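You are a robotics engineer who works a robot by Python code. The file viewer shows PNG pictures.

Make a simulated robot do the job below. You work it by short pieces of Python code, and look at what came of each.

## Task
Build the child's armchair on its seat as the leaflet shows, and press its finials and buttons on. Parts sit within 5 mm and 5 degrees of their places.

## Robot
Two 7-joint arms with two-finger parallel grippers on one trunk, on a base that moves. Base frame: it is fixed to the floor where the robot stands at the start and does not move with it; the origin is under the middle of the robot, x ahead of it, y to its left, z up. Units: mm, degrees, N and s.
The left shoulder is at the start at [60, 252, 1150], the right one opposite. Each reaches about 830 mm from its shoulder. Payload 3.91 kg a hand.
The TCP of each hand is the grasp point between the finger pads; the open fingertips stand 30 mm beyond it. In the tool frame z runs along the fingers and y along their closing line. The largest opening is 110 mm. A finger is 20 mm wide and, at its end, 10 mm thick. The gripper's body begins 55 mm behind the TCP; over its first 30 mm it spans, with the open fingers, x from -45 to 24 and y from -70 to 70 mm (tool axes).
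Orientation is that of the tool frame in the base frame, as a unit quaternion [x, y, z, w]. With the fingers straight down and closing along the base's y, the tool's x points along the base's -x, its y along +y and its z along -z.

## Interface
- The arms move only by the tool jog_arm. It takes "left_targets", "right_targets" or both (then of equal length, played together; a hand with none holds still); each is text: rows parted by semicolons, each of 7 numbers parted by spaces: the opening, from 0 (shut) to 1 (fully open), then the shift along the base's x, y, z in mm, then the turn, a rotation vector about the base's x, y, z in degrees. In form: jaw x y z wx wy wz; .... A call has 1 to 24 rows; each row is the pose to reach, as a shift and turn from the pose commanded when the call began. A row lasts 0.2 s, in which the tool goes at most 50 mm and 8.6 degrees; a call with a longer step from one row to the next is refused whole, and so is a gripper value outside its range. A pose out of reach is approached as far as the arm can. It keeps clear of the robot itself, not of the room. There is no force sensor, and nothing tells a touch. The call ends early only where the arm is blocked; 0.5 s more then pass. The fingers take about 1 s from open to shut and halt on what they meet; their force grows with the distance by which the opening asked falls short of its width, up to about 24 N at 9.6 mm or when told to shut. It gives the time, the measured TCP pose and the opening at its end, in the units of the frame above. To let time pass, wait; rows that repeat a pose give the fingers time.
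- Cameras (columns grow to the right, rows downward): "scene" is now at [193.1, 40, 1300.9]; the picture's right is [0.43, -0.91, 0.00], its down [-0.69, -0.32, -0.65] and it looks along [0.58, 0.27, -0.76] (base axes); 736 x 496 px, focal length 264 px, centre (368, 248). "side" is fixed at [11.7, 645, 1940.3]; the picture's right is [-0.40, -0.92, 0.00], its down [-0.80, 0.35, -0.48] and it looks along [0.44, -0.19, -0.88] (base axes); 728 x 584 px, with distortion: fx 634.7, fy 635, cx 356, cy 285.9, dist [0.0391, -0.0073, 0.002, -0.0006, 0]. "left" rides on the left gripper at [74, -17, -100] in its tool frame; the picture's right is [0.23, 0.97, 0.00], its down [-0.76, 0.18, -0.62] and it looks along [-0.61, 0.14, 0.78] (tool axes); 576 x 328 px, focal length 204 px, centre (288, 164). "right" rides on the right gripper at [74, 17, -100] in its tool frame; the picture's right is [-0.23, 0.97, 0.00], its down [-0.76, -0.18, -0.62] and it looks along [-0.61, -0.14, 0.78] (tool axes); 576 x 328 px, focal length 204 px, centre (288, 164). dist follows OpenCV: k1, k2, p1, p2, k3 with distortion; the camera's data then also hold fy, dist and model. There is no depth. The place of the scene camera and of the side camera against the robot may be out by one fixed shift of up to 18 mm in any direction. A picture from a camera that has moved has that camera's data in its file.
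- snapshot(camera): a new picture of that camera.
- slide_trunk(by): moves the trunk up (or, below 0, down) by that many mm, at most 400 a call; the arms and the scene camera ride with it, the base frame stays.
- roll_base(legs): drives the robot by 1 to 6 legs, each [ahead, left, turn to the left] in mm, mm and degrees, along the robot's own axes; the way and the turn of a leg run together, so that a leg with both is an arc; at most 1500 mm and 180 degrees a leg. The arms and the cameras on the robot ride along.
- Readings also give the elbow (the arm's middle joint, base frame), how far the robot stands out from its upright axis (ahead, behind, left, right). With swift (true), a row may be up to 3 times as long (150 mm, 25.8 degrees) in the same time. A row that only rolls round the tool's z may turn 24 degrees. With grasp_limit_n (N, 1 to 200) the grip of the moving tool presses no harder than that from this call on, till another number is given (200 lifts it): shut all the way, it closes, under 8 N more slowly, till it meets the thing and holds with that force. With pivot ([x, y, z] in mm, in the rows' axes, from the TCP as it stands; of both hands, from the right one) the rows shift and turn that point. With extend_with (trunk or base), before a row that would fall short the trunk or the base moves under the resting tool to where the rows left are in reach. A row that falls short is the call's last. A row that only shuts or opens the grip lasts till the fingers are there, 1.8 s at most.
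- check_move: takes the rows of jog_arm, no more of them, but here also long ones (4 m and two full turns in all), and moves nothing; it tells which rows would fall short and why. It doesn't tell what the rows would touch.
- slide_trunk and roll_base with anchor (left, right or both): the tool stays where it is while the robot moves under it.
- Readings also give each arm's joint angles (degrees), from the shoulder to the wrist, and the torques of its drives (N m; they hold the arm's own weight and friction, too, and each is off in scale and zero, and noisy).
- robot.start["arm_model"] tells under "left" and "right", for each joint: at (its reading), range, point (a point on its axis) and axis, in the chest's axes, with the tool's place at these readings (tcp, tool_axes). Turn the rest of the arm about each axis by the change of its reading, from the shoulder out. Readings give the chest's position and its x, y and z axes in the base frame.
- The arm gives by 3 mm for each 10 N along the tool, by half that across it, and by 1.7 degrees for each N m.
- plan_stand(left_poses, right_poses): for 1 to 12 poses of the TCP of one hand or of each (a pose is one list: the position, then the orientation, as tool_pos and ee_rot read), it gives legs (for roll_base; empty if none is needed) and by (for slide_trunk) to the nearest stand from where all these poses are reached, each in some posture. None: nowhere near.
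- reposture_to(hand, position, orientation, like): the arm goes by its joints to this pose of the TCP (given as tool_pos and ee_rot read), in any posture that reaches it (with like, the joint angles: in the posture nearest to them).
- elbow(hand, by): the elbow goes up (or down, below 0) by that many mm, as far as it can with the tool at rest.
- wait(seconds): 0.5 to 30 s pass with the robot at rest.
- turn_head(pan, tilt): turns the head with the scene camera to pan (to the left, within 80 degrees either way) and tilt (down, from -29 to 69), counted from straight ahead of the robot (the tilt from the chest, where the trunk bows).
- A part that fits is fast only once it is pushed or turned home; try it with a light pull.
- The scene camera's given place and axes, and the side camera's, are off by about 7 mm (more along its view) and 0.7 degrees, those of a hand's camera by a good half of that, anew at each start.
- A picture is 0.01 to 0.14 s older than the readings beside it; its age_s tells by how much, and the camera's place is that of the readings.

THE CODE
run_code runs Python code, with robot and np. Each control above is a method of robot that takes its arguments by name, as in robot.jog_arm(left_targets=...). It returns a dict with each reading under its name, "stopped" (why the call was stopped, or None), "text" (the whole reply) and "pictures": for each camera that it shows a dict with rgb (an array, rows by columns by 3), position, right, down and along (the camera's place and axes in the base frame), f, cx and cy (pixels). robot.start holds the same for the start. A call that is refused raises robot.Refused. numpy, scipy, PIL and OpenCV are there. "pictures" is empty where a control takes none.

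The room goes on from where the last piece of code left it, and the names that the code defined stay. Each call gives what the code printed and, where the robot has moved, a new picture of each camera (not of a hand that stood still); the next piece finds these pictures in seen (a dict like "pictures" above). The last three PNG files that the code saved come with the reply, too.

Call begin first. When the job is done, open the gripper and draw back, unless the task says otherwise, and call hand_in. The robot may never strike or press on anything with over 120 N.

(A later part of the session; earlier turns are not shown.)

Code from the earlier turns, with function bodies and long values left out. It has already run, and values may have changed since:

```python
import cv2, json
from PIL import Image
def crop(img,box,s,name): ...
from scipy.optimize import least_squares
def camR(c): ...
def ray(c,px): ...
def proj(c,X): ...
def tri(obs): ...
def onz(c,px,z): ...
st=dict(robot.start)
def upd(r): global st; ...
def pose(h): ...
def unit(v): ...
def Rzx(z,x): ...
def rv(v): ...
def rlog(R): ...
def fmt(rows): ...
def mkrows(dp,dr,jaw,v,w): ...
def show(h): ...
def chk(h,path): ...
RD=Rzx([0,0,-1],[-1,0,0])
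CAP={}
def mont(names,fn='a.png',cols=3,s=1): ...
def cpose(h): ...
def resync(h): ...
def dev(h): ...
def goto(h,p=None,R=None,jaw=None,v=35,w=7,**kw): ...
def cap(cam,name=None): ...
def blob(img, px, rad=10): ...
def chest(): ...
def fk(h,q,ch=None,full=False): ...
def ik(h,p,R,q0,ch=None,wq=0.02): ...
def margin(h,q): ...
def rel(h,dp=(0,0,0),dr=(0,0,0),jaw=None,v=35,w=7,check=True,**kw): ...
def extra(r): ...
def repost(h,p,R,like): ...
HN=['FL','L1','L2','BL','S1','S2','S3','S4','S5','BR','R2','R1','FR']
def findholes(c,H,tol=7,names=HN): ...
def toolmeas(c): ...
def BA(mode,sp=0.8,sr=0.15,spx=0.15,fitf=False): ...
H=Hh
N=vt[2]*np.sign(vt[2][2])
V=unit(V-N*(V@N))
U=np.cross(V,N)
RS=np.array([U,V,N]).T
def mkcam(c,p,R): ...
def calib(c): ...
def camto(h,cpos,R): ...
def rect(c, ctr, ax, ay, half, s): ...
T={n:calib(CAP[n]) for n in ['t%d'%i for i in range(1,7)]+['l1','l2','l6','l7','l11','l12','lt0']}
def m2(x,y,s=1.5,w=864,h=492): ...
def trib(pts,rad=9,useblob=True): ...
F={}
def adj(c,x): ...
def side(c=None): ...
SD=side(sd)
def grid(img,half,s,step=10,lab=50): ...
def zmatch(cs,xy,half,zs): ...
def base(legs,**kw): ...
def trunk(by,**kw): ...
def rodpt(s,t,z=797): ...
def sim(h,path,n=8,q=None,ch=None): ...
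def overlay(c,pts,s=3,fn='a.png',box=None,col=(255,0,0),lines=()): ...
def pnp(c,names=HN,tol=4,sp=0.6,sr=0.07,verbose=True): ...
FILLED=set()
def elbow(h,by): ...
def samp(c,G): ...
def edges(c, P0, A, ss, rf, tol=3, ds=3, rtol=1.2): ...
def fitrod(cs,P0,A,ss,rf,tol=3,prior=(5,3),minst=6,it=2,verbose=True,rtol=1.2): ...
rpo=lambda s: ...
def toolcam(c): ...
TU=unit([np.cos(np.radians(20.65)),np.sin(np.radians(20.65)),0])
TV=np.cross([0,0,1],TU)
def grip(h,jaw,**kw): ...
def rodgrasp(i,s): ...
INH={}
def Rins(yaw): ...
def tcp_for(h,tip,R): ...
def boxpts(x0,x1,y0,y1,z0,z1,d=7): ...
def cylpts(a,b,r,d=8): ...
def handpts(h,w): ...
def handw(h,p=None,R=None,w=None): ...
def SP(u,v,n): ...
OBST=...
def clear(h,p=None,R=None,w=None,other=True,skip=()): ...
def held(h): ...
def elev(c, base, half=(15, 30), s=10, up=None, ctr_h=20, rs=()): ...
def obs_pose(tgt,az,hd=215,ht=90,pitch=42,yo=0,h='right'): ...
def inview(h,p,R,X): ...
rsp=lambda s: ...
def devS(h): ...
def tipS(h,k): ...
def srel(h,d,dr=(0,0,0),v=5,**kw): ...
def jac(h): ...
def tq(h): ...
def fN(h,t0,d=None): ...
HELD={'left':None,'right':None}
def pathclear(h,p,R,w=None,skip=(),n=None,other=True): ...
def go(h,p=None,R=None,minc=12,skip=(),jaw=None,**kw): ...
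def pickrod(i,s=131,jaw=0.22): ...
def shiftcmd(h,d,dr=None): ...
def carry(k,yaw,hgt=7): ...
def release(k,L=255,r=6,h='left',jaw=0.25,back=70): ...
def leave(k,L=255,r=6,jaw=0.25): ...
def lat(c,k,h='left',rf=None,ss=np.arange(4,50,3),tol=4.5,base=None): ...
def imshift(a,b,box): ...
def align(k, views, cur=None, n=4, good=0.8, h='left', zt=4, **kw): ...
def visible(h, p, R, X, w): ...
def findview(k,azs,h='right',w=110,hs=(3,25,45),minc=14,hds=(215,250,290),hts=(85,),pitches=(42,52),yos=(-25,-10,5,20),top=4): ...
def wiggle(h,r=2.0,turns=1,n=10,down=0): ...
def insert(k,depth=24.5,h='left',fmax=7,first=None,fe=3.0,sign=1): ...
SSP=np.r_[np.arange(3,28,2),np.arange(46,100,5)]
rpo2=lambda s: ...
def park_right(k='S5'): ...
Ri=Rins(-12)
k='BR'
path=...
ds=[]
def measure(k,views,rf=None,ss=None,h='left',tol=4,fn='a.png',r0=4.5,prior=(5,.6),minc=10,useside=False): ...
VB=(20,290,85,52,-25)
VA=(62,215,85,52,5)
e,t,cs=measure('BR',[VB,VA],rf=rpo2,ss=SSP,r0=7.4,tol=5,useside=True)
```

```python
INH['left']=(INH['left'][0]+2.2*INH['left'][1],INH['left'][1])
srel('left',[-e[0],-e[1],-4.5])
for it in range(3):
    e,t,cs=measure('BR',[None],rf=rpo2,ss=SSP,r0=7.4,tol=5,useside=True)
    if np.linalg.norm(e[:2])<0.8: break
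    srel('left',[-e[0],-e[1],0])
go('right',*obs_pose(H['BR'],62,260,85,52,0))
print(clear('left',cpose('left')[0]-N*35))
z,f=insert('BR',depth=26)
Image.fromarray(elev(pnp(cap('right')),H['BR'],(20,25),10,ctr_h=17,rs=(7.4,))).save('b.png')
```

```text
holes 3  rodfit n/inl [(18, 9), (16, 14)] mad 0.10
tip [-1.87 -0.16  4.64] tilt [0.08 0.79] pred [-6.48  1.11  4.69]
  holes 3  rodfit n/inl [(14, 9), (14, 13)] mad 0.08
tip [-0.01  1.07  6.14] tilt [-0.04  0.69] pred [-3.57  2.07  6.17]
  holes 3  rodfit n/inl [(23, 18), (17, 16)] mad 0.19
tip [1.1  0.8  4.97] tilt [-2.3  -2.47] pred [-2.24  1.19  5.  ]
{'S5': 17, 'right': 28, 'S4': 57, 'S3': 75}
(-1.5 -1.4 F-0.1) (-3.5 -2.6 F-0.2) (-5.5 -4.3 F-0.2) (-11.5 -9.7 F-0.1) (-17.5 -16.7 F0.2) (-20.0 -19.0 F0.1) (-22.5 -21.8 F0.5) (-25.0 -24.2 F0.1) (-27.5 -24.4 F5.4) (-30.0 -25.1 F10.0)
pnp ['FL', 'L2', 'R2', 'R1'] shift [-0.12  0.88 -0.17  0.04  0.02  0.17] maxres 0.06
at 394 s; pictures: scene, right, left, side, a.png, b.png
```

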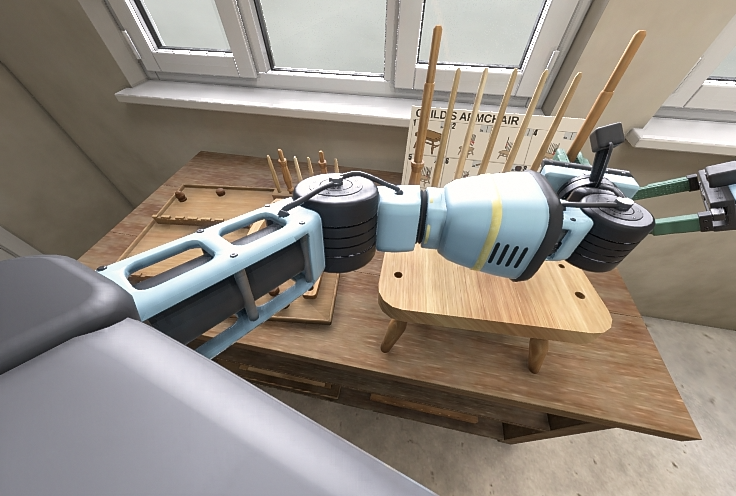

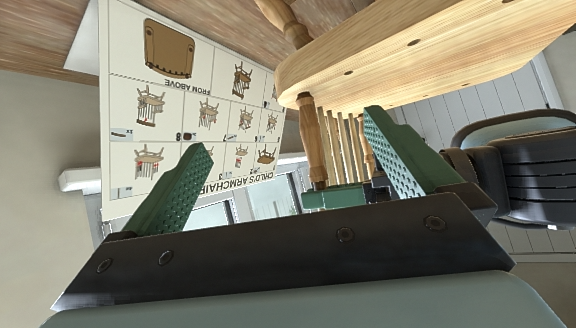

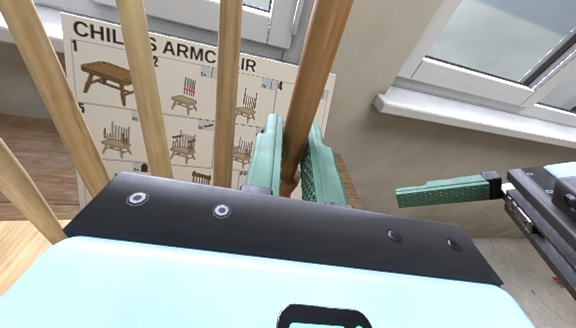

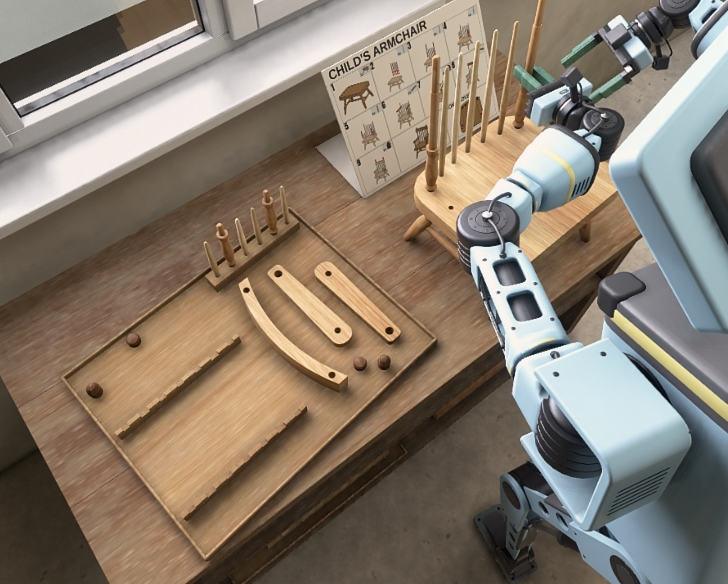

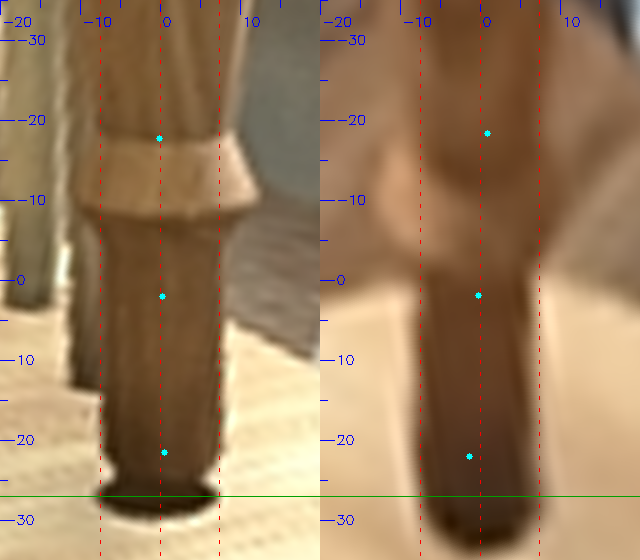

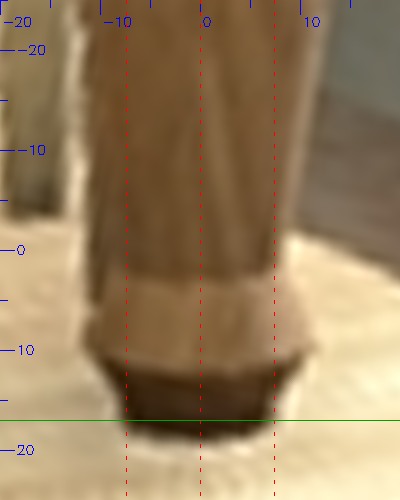

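```python
print(go('right',[600,-330,1100],rv([0,0,30])@rv([0,-30,0])@RD))
srel('left',[0,0,2.5]);release('BR',300,10,jaw=0.27)
P,R=cpose('left');print(go('left',P-R[:,2]*40+N*40,minc=5))
print(go('left',SP(-110,100,210),Rins(-12)),go('left',[600,420,1150],Rins(0)))
base([[-5,130,0]])
print(go('left',[560,560,1080],Rzx([0,0,-1],TU)),go('left',[600,540,1020],Rzx([0,0,-1],TV)))
Rg=rv([0,0,20.65])@rv([0,-30,0])@RD
go('left',[660,520,960],Rg,jaw=1.0);show('left')
T['k1']=calib(cap('left','k1'))
Image.fromarray(T['k1']['rgb'][::-1,::-1][110:]).resize((576*3,218*3),Image.BICUBIC).save('a.png')
```

```text
{'left': 37, 'seat': 80}
width 29.5 None []
{'BR': 29, 'S5': 38, 'S4': 67}
{'BR': 53, 'S5': 61, 'BL': 65} {'BL': 49, 'S1': 80}
None [] [58.1, 185.9, -0.2] [89.8, 186.6, 1184.9] [594.0, 280.0, 628.0, 627.0]
{} {}
left p [659.  520.5 960.8] z [ 0.47  0.18 -0.86] x [-0.81 -0.31 -0.5 ] w 109.8 q [90.1, 50.5, -67.6, 97.8, 49.4, -83.1, 65.0] el [328.5, 681.1, 1095.9]
at 415 s; pictures: scene, right, left, side, a.png
```

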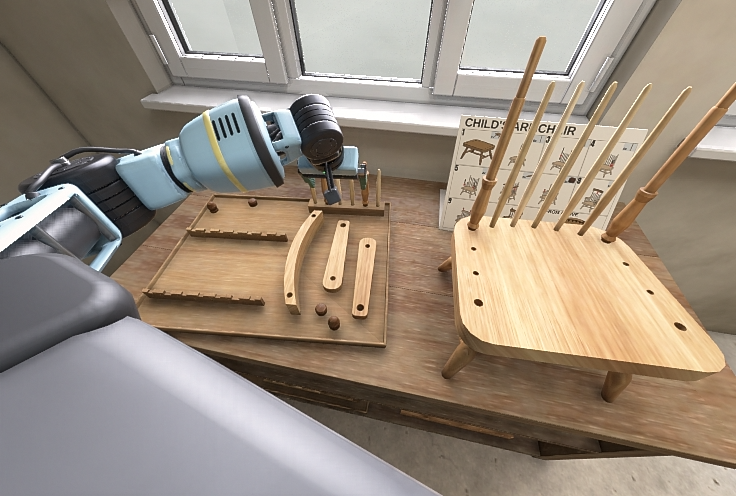

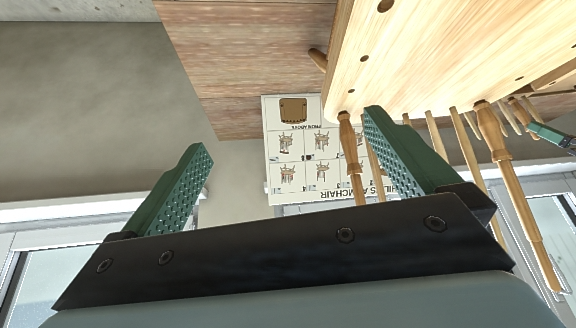

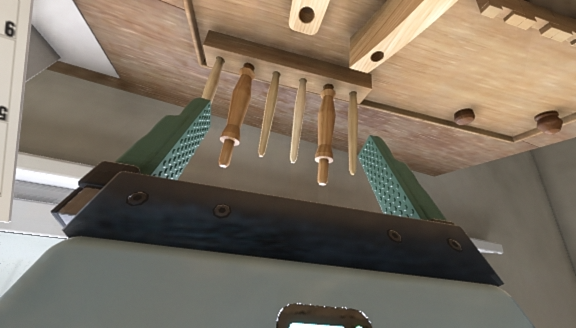

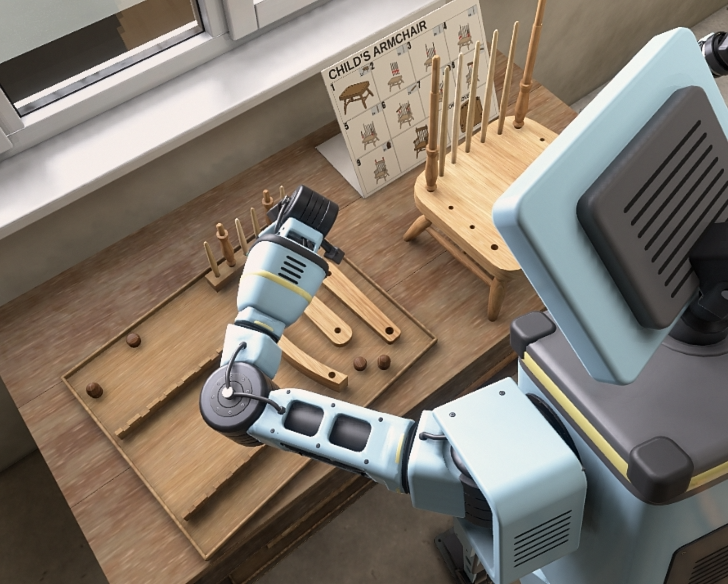

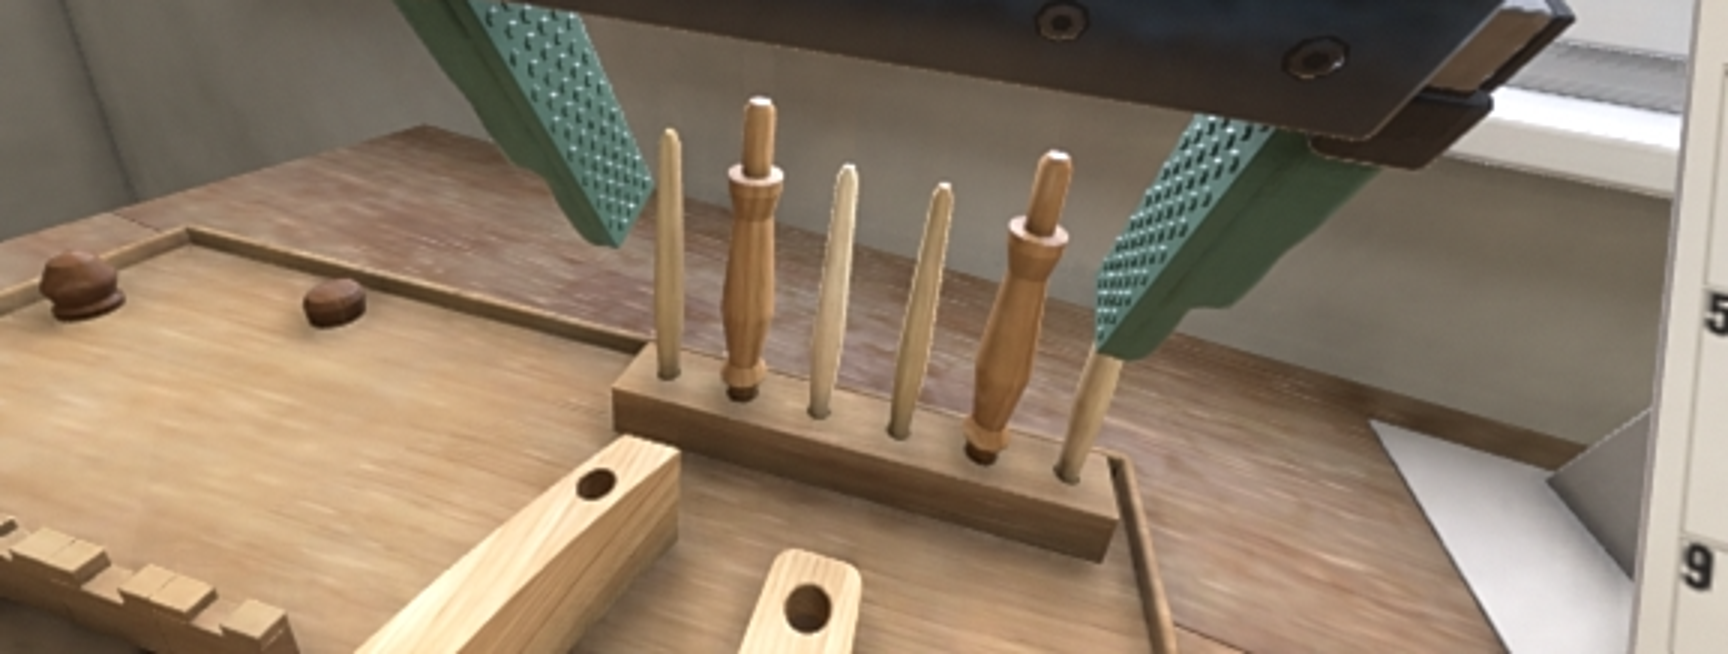

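```python
go('left',[650,620,960],rv([0,0,0])@rv([0,-35,0])@RD);T['k2']=calib(cap('left','k2'))
T['l8']=calib(CAP['l8'])
def k1px(x,y): return (575-((x+.5)/3-.5),327-110-((y+.5)/3-.5))
tops=[(670,130),(760,101),(848,167),(943,185),(1055,155),None];bots=[(668,374),(741,393),(820,411),(900,431),(981,455),(1068,475)]
stops=[(466,214),(508,162),(562,146),(607,113),(648,62),(696,48)];sbots=[(502,318),(545,283),(587,253),(630,220),(671,188),(712,158)]
c2s=lambda p:(50+(p[0]+.5)/3-.5,170+(p[1]+.5)/3-.5)
RK=[]
for i in range(6):
    b=tri([(T['k1'],k1px(*bots[i])),(SD,c2s(sbots[i]))]);t_=tri([(T['k1'],k1px(*tops[i])),(SD,c2s(stops[i]))]) if tops[i] else None
    print(i,b,t_);RK.append(b[0])
ims=[elev(T[n],RK[i]*[1,1,0]+[0,0,790],(18,80),4,up=np.array([0,0,1.]),ctr_h=55) for i in(0,1,3) for n in('k1','k2','l8')]
mont(ims,cols=9)
```

```text
0 (array([727.27, 650.13, 793.12]), [0.74, 0.74]) (array([727.68, 648.49, 920.96]), [0.59, 0.59])
1 (array([740.85, 614.43, 793.68]), [0.09, 0.09]) (array([740.88, 613.18, 940.17]), [0.75, 0.75])
2 (array([754.97, 579.2 , 792.33]), [1.38, 1.38]) (array([752.97, 577.06, 920.64]), [1.01, 1.01])
3 (array([766.99, 542.54, 794.56]), [1.06, 1.06]) (array([766.22, 542.13, 920.63]), [1.03, 1.03])
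4 (array([780.87, 506.9 , 793.08]), [0.09, 0.09]) (array([779.55, 506.95, 940.32]), [1.23, 1.23])
5 (array([790.65, 471.23, 797.48]), [0.38, 0.38]) None
at 417 s; pictures: scene, left, side, a.png
```

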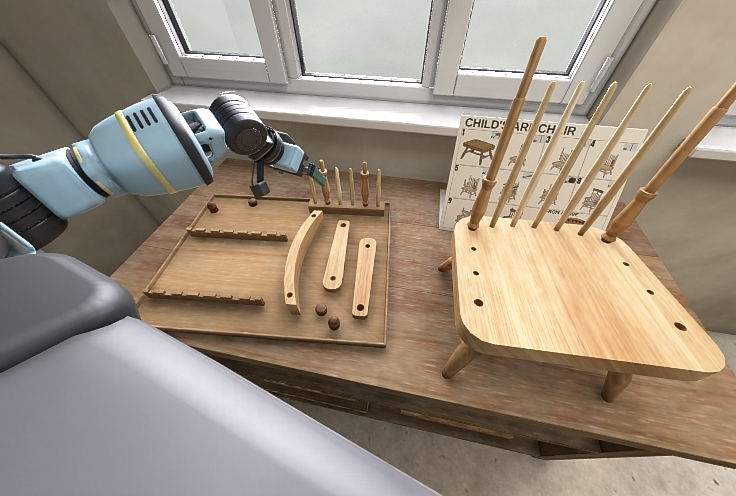

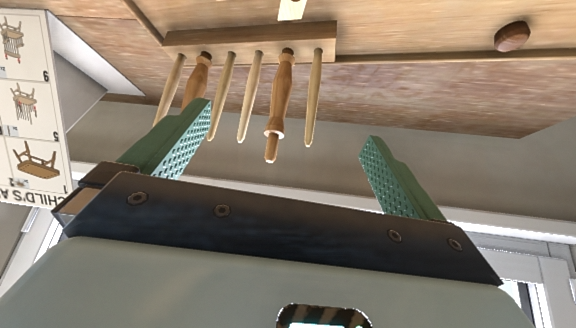

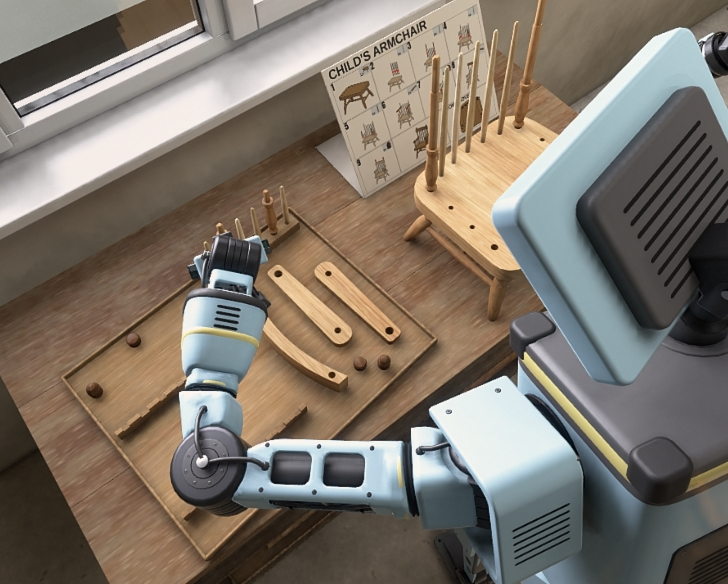

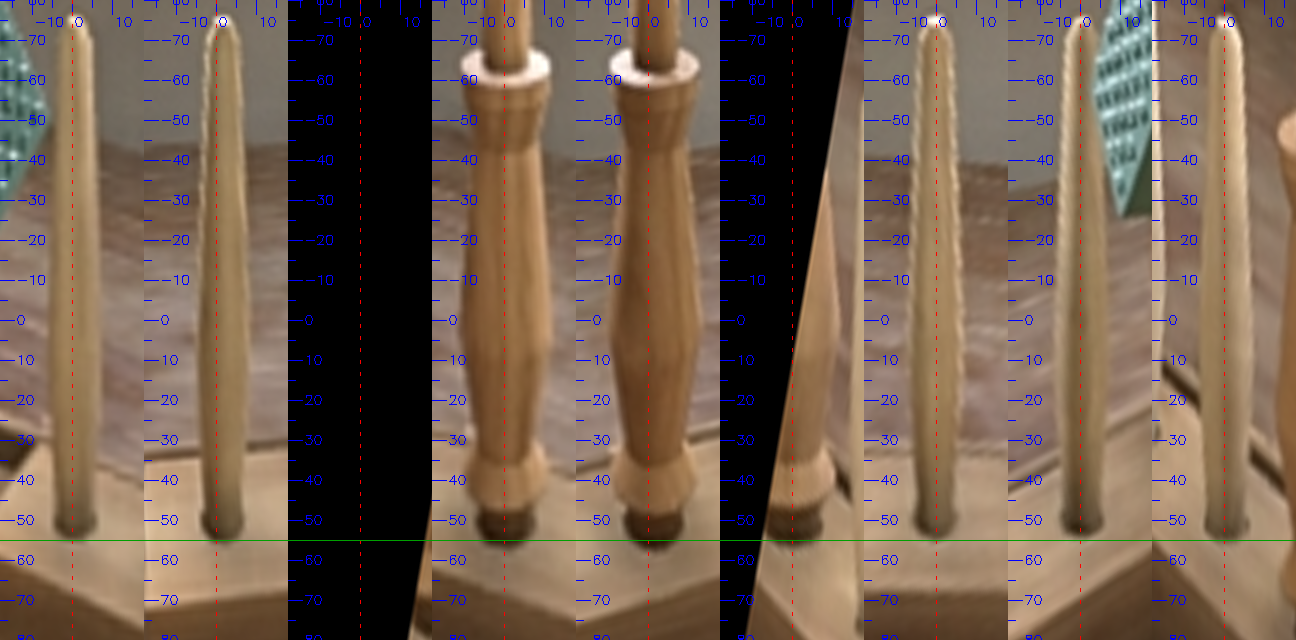

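```python
Z=np.array([0,0,1.])
rss=lambda s: np.interp(s,[0,26,68,143,151],[4.7,4.7,6.4,4.2,1.5])
rap=lambda s: np.interp(s,[0,27,33,41,72,120,133,138,138.5,171],[7,7,11,8.3,11.5,8.3,11,11,5.5,5.5])
RKA={}
for i in range(6):
    po=i in(1,4);b=RK[i]*[1,1,0]+[0,0,769.5]
    if i==5: b=np.array([793.5,471.3,769.5])
    ss=np.r_[np.arange(46,118,5),np.arange(146,166,4)] if po else np.arange(34,140,5)
    p,a,ob=fitrod([T['k1'],T['k2'],T['l8'],T['l7'],SD],b,Z,ss,rap if po else rss)
    RKA[i]=(p,a);print(i,p,np.degrees(a[:2]));OBST['rk%d'%i]=np.r_[cylpts(p,p+a*138,11.5,5),cylpts(p+a*138,p+a*171,5.5,5)] if po else cylpts(p,p+a*151,6,5)
Cn,Cf=F['Cnear'][0],F['Cfar'][0];cu=unit((Cf-Cn)*[1,1,0]);cv=np.cross(Z,cu)
OBST['crest']=np.array([(Cn+Cf)/2+cu*u+cv*(23*(1-(u/125)**2)+w)+Z*z for u in np.arange(-147,148,7) for w in(-11,0,11) for z in(0,-15,-30)])
def Rtilt(F,yaw,tilt): return F@rv([0,0,yaw])@rv([0,-tilt,0])@RD
Rk=Rtilt(np.eye(3),20.65,45)
def rkgrasp(i,s,zt=8): return RKA[i][0]+RKA[i][1]*s-Rk[:,2]*zt
for i in(5,3,2,0):
    g=rkgrasp(i,90);print(i,clear('left',g,Rk,22,skip=('rk%d'%i,)),clear('left',g,Rk,22))
    chk('left',[(g-Rk[:,2]*70,Rk),(g,Rk),(g+Z*100,Rk)])
```

```text
rodfit n/inl [(20, 5), (22, 13), (0, 0), (20, 18), (20, 18)] mad 0.31
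0 [727.75 649.26 769.5 ] [-0.22 -0.74]
  rodfit n/inl [(15, 12), (18, 13), (0, 0), (15, 9), (10, 4)] mad 0.36
1 [741.43 613.44 769.5 ] [-0.9  -0.62]
  rodfit n/inl [(18, 3), (21, 14), (22, 19), (21, 10), (16, 10)] mad 0.36
2 [753.59 575.71 769.5 ] [0.26 0.89]
  rodfit n/inl [(22, 11), (16, 6), (20, 17), (20, 4), (15, 6)] mad 0.57
3 [767.07 541.91 769.5 ] [0.21 0.06]
  rodfit n/inl [(14, 4), (9, 7), (17, 12), (9, 6), (8, 7)] mad 0.27
4 [779.59 506.56 769.5 ] [0.47 0.11]
  rodfit n/inl [(13, 7), (16, 14), (20, 18), (17, 15), (8, 6)] mad 0.21
5 [794.09 470.81 769.5 ] [0.03 0.04]
5 {'rk4': 1, 'rk3': 16, 'rk2': 43, 'rk1': 74} {'rk4': 1, 'rk5': 5, 'rk3': 16, 'rk2': 43}
every row is in reach
3 {'rk4': 0, 'rk1': 6, 'rk2': 6, 'rk5': 16} {'rk4': 0, 'rk3': 5, 'rk1': 6, 'rk2': 6}
every row is in reach
2 {'rk1': 0, 'rk3': 6, 'rk4': 9, 'rk0': 16} {'rk1': 0, 'rk2': 5, 'rk3': 6, 'rk4': 9}
every row is in reach
0 {'rk1': 0, 'rk2': 16, 'crest': 36, 'rk3': 42} {'rk1': 0, 'rk0': 5, 'rk2': 16, 'crest': 36}
every row is in reach
at 417 s; pictures: scene, side
```

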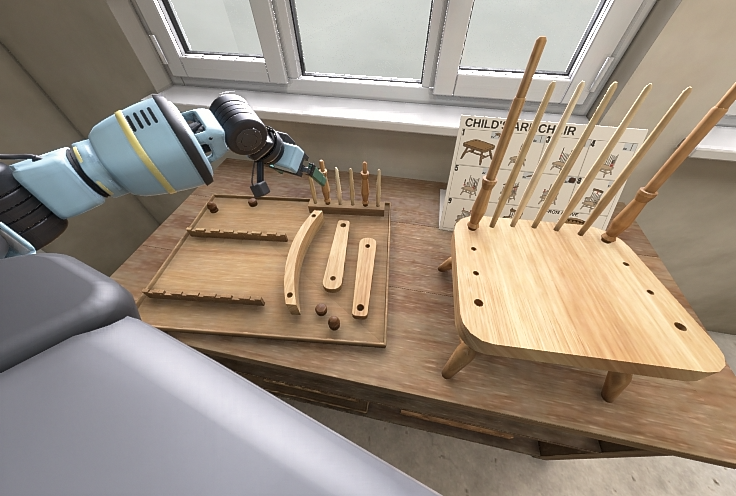

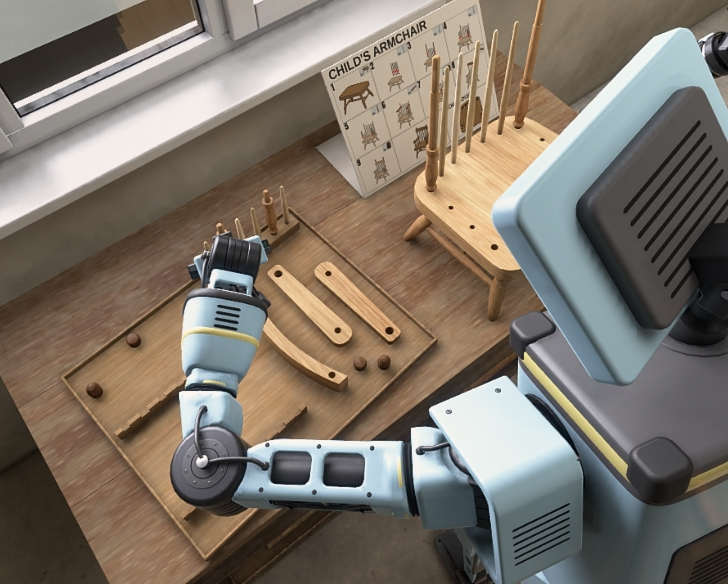

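```python
def revpts(p,a,rf,L,d=3):
    e1=unit(np.cross(a,[.31,.57,.12]));e2=np.cross(a,e1);an=np.linspace(0,2*np.pi,16,endpoint=False);ring=np.cos(an)[:,None]*e1+np.sin(an)[:,None]*e2
    return np.concatenate([p+a*s+rf(s)*ring for s in np.arange(0,L+.1,d)])
for i in range(6):
    p,a=RKA[i];OBST['rk%d'%i]=revpts(p,a,rap if i in(1,4) else rss,171 if i in(1,4) else 150)
Rk=Rtilt(np.eye(3),20.65,50)
def rkgrasp(i,s,zt=10): return RKA[i][0]+RKA[i][1]*s-Rk[:,2]*zt
for i in(5,3,2,0):
    g=rkgrasp(i,100);print(i,clear('left',g,Rk,21,skip=('rk%d'%i,)))
g=rkgrasp(5,100)
print(go('left',g-Rk[:,2]*100+Z*20,Rk,jaw=0.19),go('left',g-Rk[:,2]*55,Rk));show('left')
c=calib(cap('left'));print(dev('left'))
print([(int(e[0]),round(float(e[3]),1),round(float(e[4]),1)) for e in edges(c,*RKA[5],np.arange(30,140,8),rss)])
overlay(c,[RKA[5][0]+Z*s for s in(25,60,100,150)],s=4,box=(150,0,450,220))
```

```text
5 {'rk4': 4, 'rk3': 32, 'rk2': 53, 'rk1': 78}
3 {'rk4': 3, 'rk2': 7, 'rk1': 14, 'rk5': 31}
2 {'rk1': 3, 'rk3': 7, 'rk4': 17, 'rk0': 31}
0 {'rk1': 3, 'rk2': 32, 'crest': 35, 'rk3': 52}
{'rk1': 37, 'rk0': 46, 'rk4': 52} {'rk4': 16, 'rk5': 18, 'rk3': 54}
left p [747.5 454.4 907.9] z [ 0.71  0.27 -0.65] x [-0.6  -0.23 -0.76] w 21.6 q [84.8, 33.4, -71.3, 81.3, 19.6, -70.5, 74.1] el [375.4, 598.7, 1050.0]
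(array([-0.05,  1.08, -3.38]), array([ 0.01,  0.21, -0.02]))
[(30, 0.6, 4.7), (38, 0.8, 5.0), (46, 0.8, 5.4), (54, 0.2, 6.4), (62, 0.0, 6.6), (70, 0.5, 7.1), (78, 0.5, 6.8), (86, -0.1, 6.0), (94, -0.1, 5.7), (102, -0.1, 5.4), (110, -0.2, 5.0), (118, -0.2, 4.7), (126, -0.2, 4.4), (134, 0.4, 4.8)]
at 419 s; pictures: scene, left, side, a.png
```

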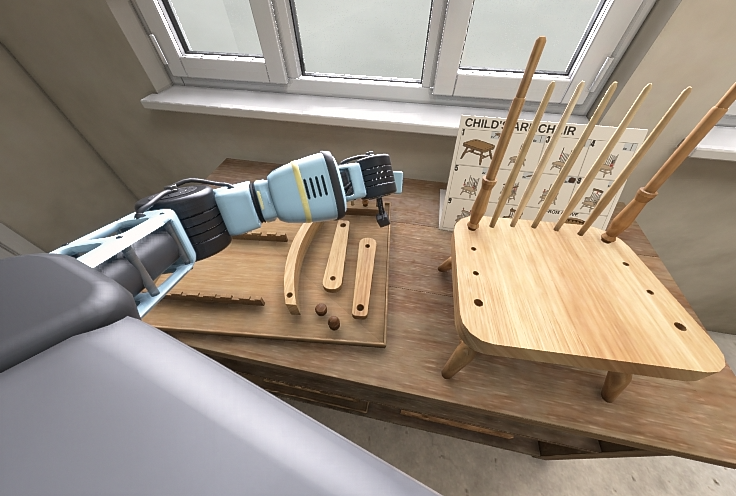

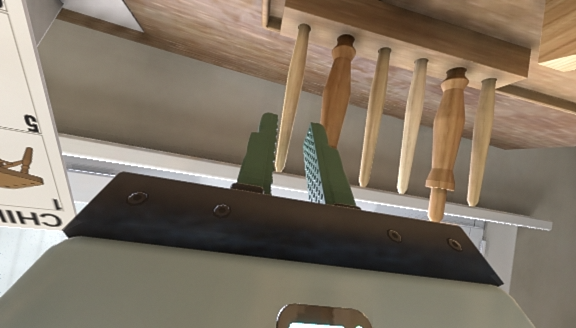

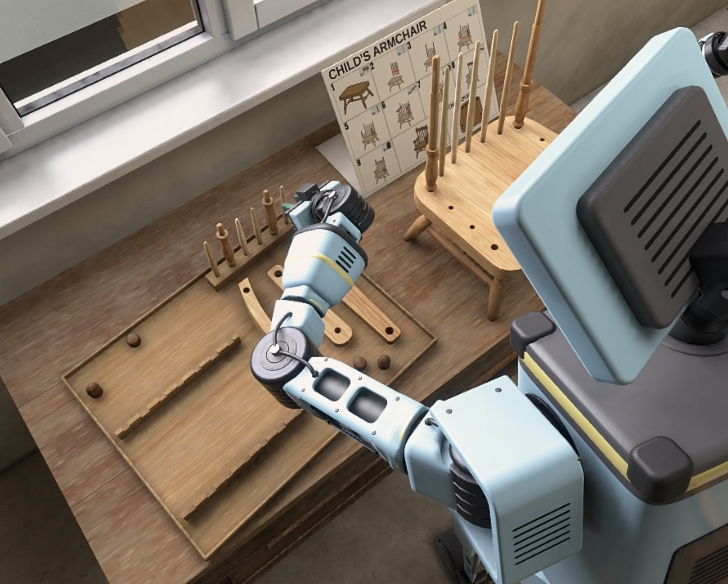

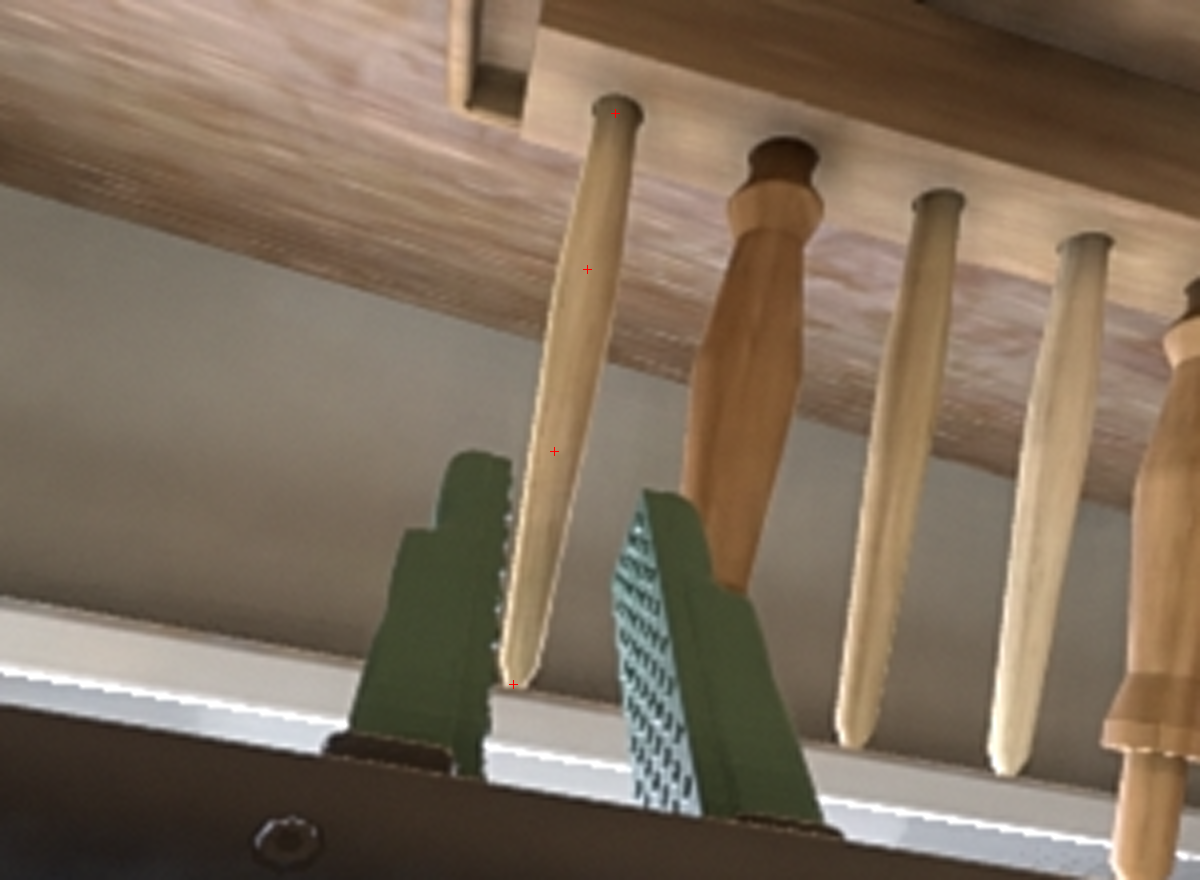

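```python
Rk=Rtilt(np.eye(3),20.65,32)
def rkgrasp(i,s,zt=14): return RKA[i][0]+RKA[i][1]*s-Rk[:,2]*zt
def pickrack(i,s=103,side=0,jaw=0.185,zt=14):
    po=i in(1,4);rf=rap if po else rss
    g=rkgrasp(i,s,zt)+side*TV
    print('grasp clear',clear('left',g,Rk,jaw*110,skip=('rk%d'%i,)))
    go('left',g-Rk[:,2]*110,Rk,jaw=jaw);d0=dev('left')[0];go('left',g-Rk[:,2]*62,Rk,minc=5);d1=dev('left')[0]
    c=calib(cap('left'));off=np.median([e[3] for e in edges(c,*RKA[i],np.arange(46,118,6),rf)]);print('offset',off,d0,d1)
    shiftcmd('left',(d0+d1)/2*.8)
    goto('left',g,Rk,v=12);print(dev('left'));c1=calib(cap('left'))
    grip('left',0);c2=calib(cap('left'));P,R=(c1['P']+c2['P'])/2,c2['R']
    t=(RKA[i][0]-P)@R;a=RKA[i][1]@R;t[1]=0;a[1]=0;INH['left']=(t,unit(a));print(INH['left'])
    HELD['left']=revpts(*INH['left'],rf,171 if po else 150,6);OBST.pop('rk%d'%i)
    t0=tq('left');rel('left',[0,0,12],v=6);print('F',fN('left',t0,Z));rel('left',[0,0,25],v=8);print('width',st['left_width'])
    return c1,c2
c1,c2=pickrack(5,side=-1.5)
rel('left',-TU*40+[0,0,30])
c=calib(cap('left'));tp,a=c['P']+c['R']@INH['left'][0],c['R']@INH['left'][1]
mont([c1['rgb'][:200,200:400],c2['rgb'][:200,200:400]],'b.png',2,s=3)
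overlay(c,[tp+a*s for s in(0,25,60)],s=5,box=(200,0,400,150))
```

```text
grasp clear {'rk4': 5, 'rk3': 29, 'rk2': 52, 'rk1': 77}
offset 0.10000000000000275 [-0.09  1.79 -1.26] [-0.49  2.72 -2.85]
(array([ 2.07, -0.57,  1.23]), array([-0.01,  0.03, -0.16]))
width 10.6 None []
(array([ 56.18,   0.  , 101.93]), array([-0.53,  0.  , -0.85]))
F -1.4885518355212828
width 10.7
at 426 s; pictures: scene, left, side, b.png, a.png
```

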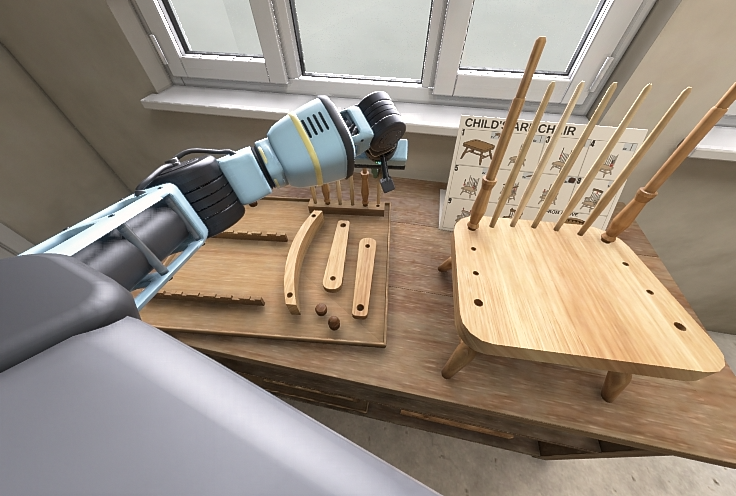

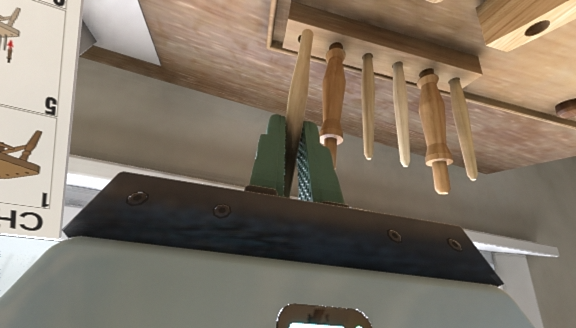

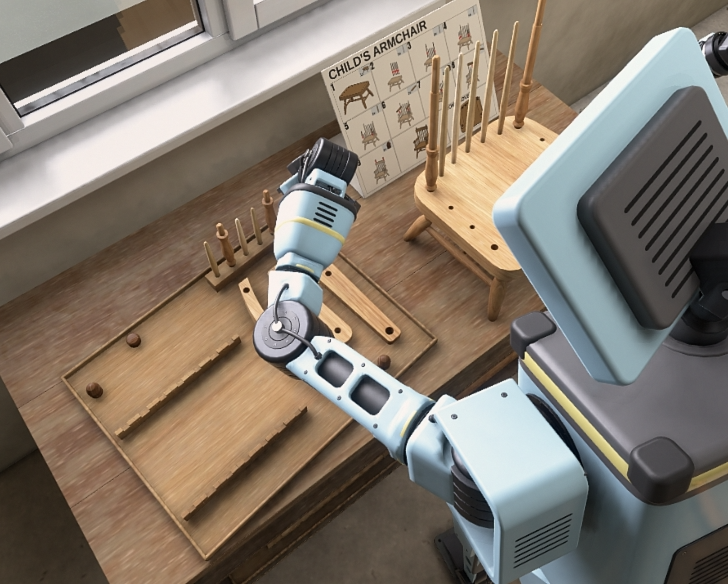

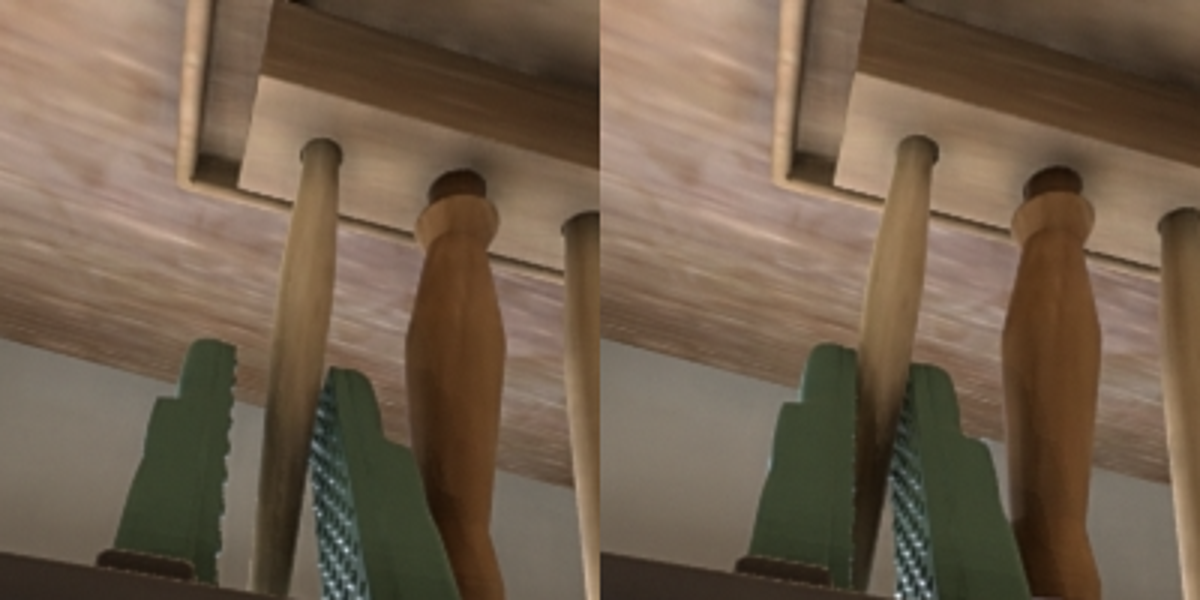

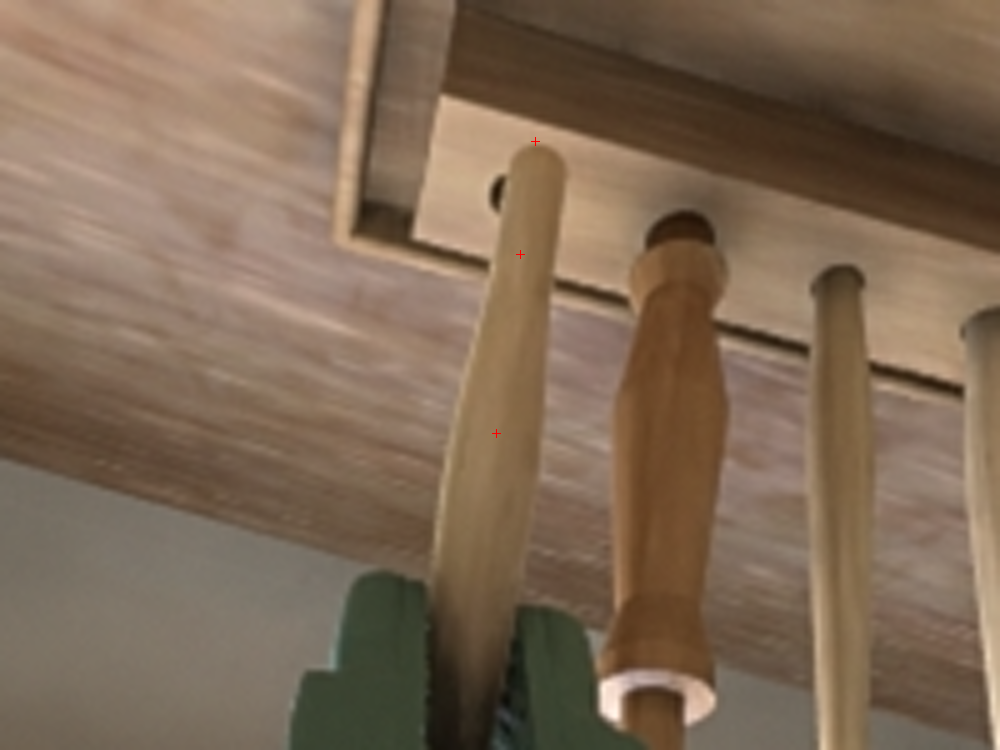

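```python
INH['left']=(INH['left'][0]+5*INH['left'][1],INH['left'][1])
rss2=lambda s: rss(s+5)
def Rfor(yaw,h='left',tilt=32):
    R=Rtilt(RS,yaw,tilt);a=R@INH[h][1];ax=np.cross(a,N);return rv(np.degrees(np.arcsin(np.linalg.norm(ax)))*unit(ax))@R if np.linalg.norm(ax)>1e-6 else R
def carry2(k,yaw,via,hgt=15):
    R=Rfor(yaw);ds=[]
    for X in via+[H[k]+N*35]:
        print(go('left',tcp_for('left',X,R),R,minc=10),end='');ds.append(dev('left')[0])
    shiftcmd('left',np.mean(ds[-3:],0)*.8)
    print(go('left',tcp_for('left',H[k]+N*hgt,R),R,minc=5,v=12));show('left')
go('left',[690,440,1100],Rk)
carry2('L2',-15,[SP(-90,230,50)])
for az in(55,65,75): print(findview('L2',[az],top=3,hs=(0,15,45),yos=(-10,5,20,35)))
c=calib(cap('left'));tp,a=c['P']+c['R']@INH['left'][0],c['R']@INH['left'][1]
overlay(c,[tp+a*s for s in(0,25,60)]+[H['L2']],s=5,box=(200,0,400,150))
```

```text
{'seat': 69, 'BL': 72}{'seat': 30, 'BL': 32, 'S1': 59}{'seat': 10, 'BL': 32, 'S1': 59}
left p [ 602.5  201.  1074.9] z [ 0.44 -0.01 -0.9 ] x [-0.9  -0.05 -0.44] w 10.7 q [111.7, 14.3, -76.9, 94.5, 64.1, -96.9, 78.3] el [438.5, 492.7, 1176.3]
[((55, 215, 85, 42, 5), 33), ((55, 215, 85, 42, 20), 33), ((55, 215, 85, 52, 5), 31)]
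[((65, 215, 85, 42, 5), 33), ((65, 215, 85, 42, 20), 33), ((65, 215, 85, 52, 5), 33)]
[((75, 215, 85, 42, 20), 30), ((75, 215, 85, 52, 20), 29), ((75, 215, 85, 42, 5), 21)]
at 431 s; pictures: scene, left, side, a.png
```

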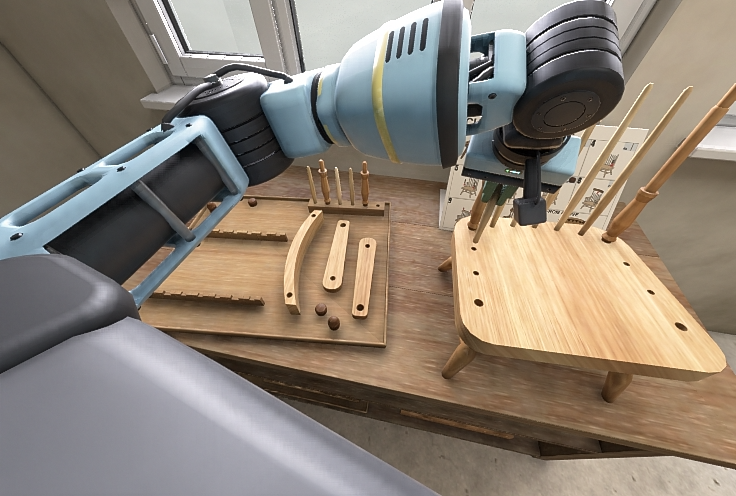

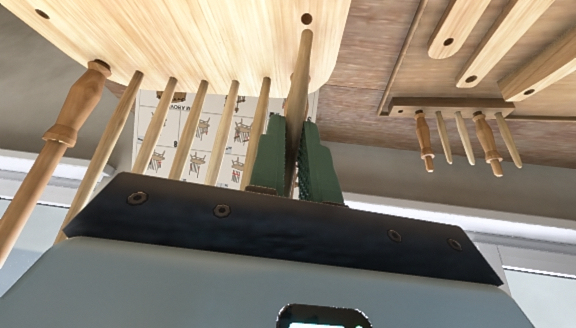

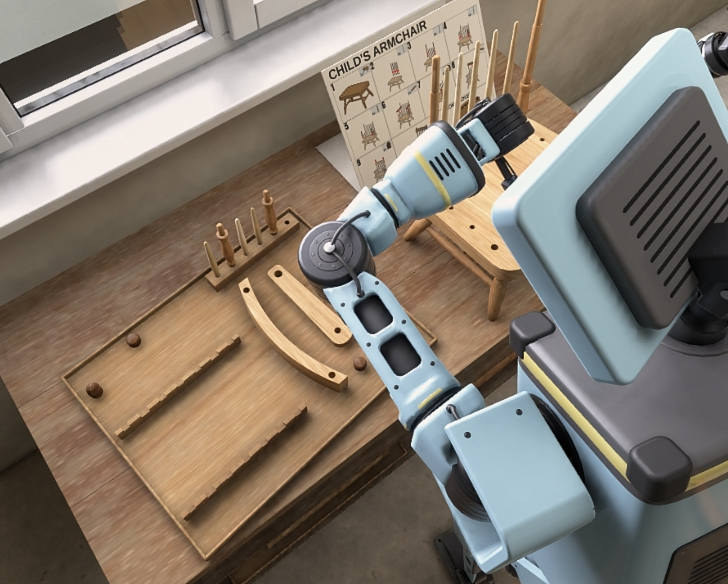

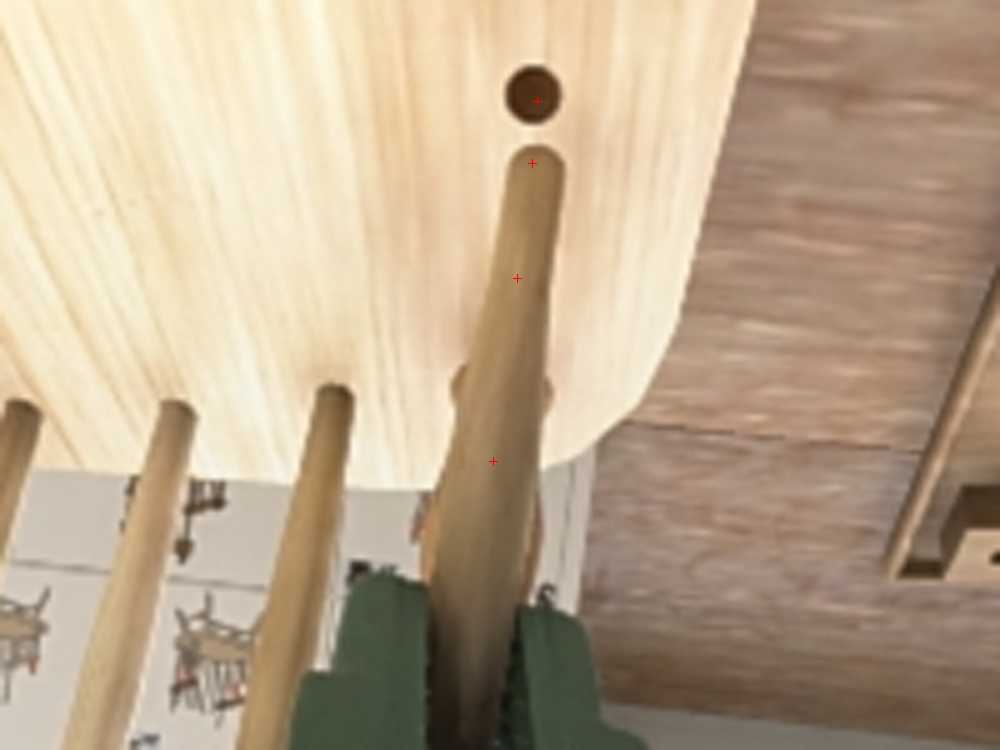

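```python
def pnp(c,names=HN,tol=4,sp=0.8,sr=0.07,verbose=True,nmin=1):
    c=calib(c);ob=findholes(c,H,tol=tol,names=[k for k in names if k not in FILLED])
    ob={k:v for k,v in ob.items() if 0.72<v[1]<1.3}
    if len(ob)<nmin:
        if verbose: print('pnp: too few',list(ob))
        return c
    X=np.array([H[k] for k in ob]);u=np.array([v[0] for v in ob.values()])
    def f(x): return np.r_[((proj(mkcam(c,c['P']+x[:3],rv(x[3:])@c['R']),X)-u)/0.08).ravel(),x[:3]/sp,x[3:]/sr]
    s=least_squares(f,np.zeros(6),loss='soft_l1');s=least_squares(f,s.x,loss='cauchy',f_scale=2);d=mkcam(c,c['P']+s.x[:3],rv(s.x[3:])@c['R']);d['nob']=len(ob);d['ob']=list(ob)
    if verbose: print('pnp',list(ob),'shift',s.x,'maxres %.2f'%(np.abs(s.fun[:-6]).max()*0.08))
    return d
def measure2(k,rf,ss,r0,h='left',fn='a.png',tol=4,useside=False):
    o='right' if h=='left' else 'left'
    cs=[pnp(cap(h),verbose=False),pnp(cap(o),verbose=False)];print([c.get('ob') for c in cs],end='')
    if useside: cs.append(side())
    tp,a=held(h);p1,a1,ob=fitrod(cs,tp,a,ss,rf,tol=tol,prior=(5,.8))
    e=(p1-H[k])@RS;t=np.degrees(a1@RS)[:2];print('tip',e,'tilt',t,'pred',(tp-H[k])@RS)
    ims=[]
    for cc in cs:
        im=elev(cc,H[k],(20,40),8,ctr_h=30,rs=(r0,));L=unit(np.cross(H[k]-cc['position'],N))
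        for s in(0,20,40):
            X=p1+a1*s;o_=cc['position'];nrm=np.cross(L,N);Y=o_+(X-o_)*((H[k]-o_)@nrm)/((X-o_)@nrm)-H[k]
            cv2.circle(im,(int((20+Y@L)*8),int((40+30-Y@N)*8)),3,(0,255,255),-1)
        ims.append(im)
    mont(ims,fn,cols=len(ims));return e,t,cs
def align2(k,rf,ss,r0,n=4,good=0.7,h='left',**kw):
    for it in range(n):
        e,t,cs=measure2(k,rf,ss,r0,h,**kw)
        if np.linalg.norm(e[:2])<good or it==n-1: break
        dr=np.array([t[1],-t[0],0])*(1 if np.linalg.norm(t)>1.0 and it==0 else 0)
        lever=(held(h)[0]-pose(h)[0])@RS;d=-np.r_[e[:2],0]*(1 if np.linalg.norm(e[:2])>1.5 else .8)-(rv(dr)@lever-lever)
        srel(h,d,dr)
    return e,t
SSS=np.arange(4,50,3)
print(go('right',[600,-150,1130],obs_pose(H['L2'],70,215,85,45,12)[1]),go('right',*obs_pose(H['L2'],70,215,85,45,12)))
e,t=align2('L2',rss2,SSS,4.7)
print(clear('left',cpose('left')[0]-N*42))
```

```text
{} {'seat': 40, 'S2': 40, 'S1': 41}
[['L2', 'R2'], ['FL', 'L1', 'L2']]  rodfit n/inl [(14, 12), (16, 13)] mad 0.03
tip [ 0.19  2.1  17.51] tilt [-0.39 -1.02] pred [-1.85  0.65 17.51]
[['L2', 'R2'], ['FL', 'L1', 'L2']]  rodfit n/inl [(13, 13), (15, 12)] mad 0.08
tip [-0.09  0.66 17.32] tilt [-0.11  0.37] pred [-2.21 -0.65 17.36]
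{'BL': 31, 'right': 35, 'seat': 53, 'S1': 58}
at 438 s; pictures: scene, right, side, a.png
```

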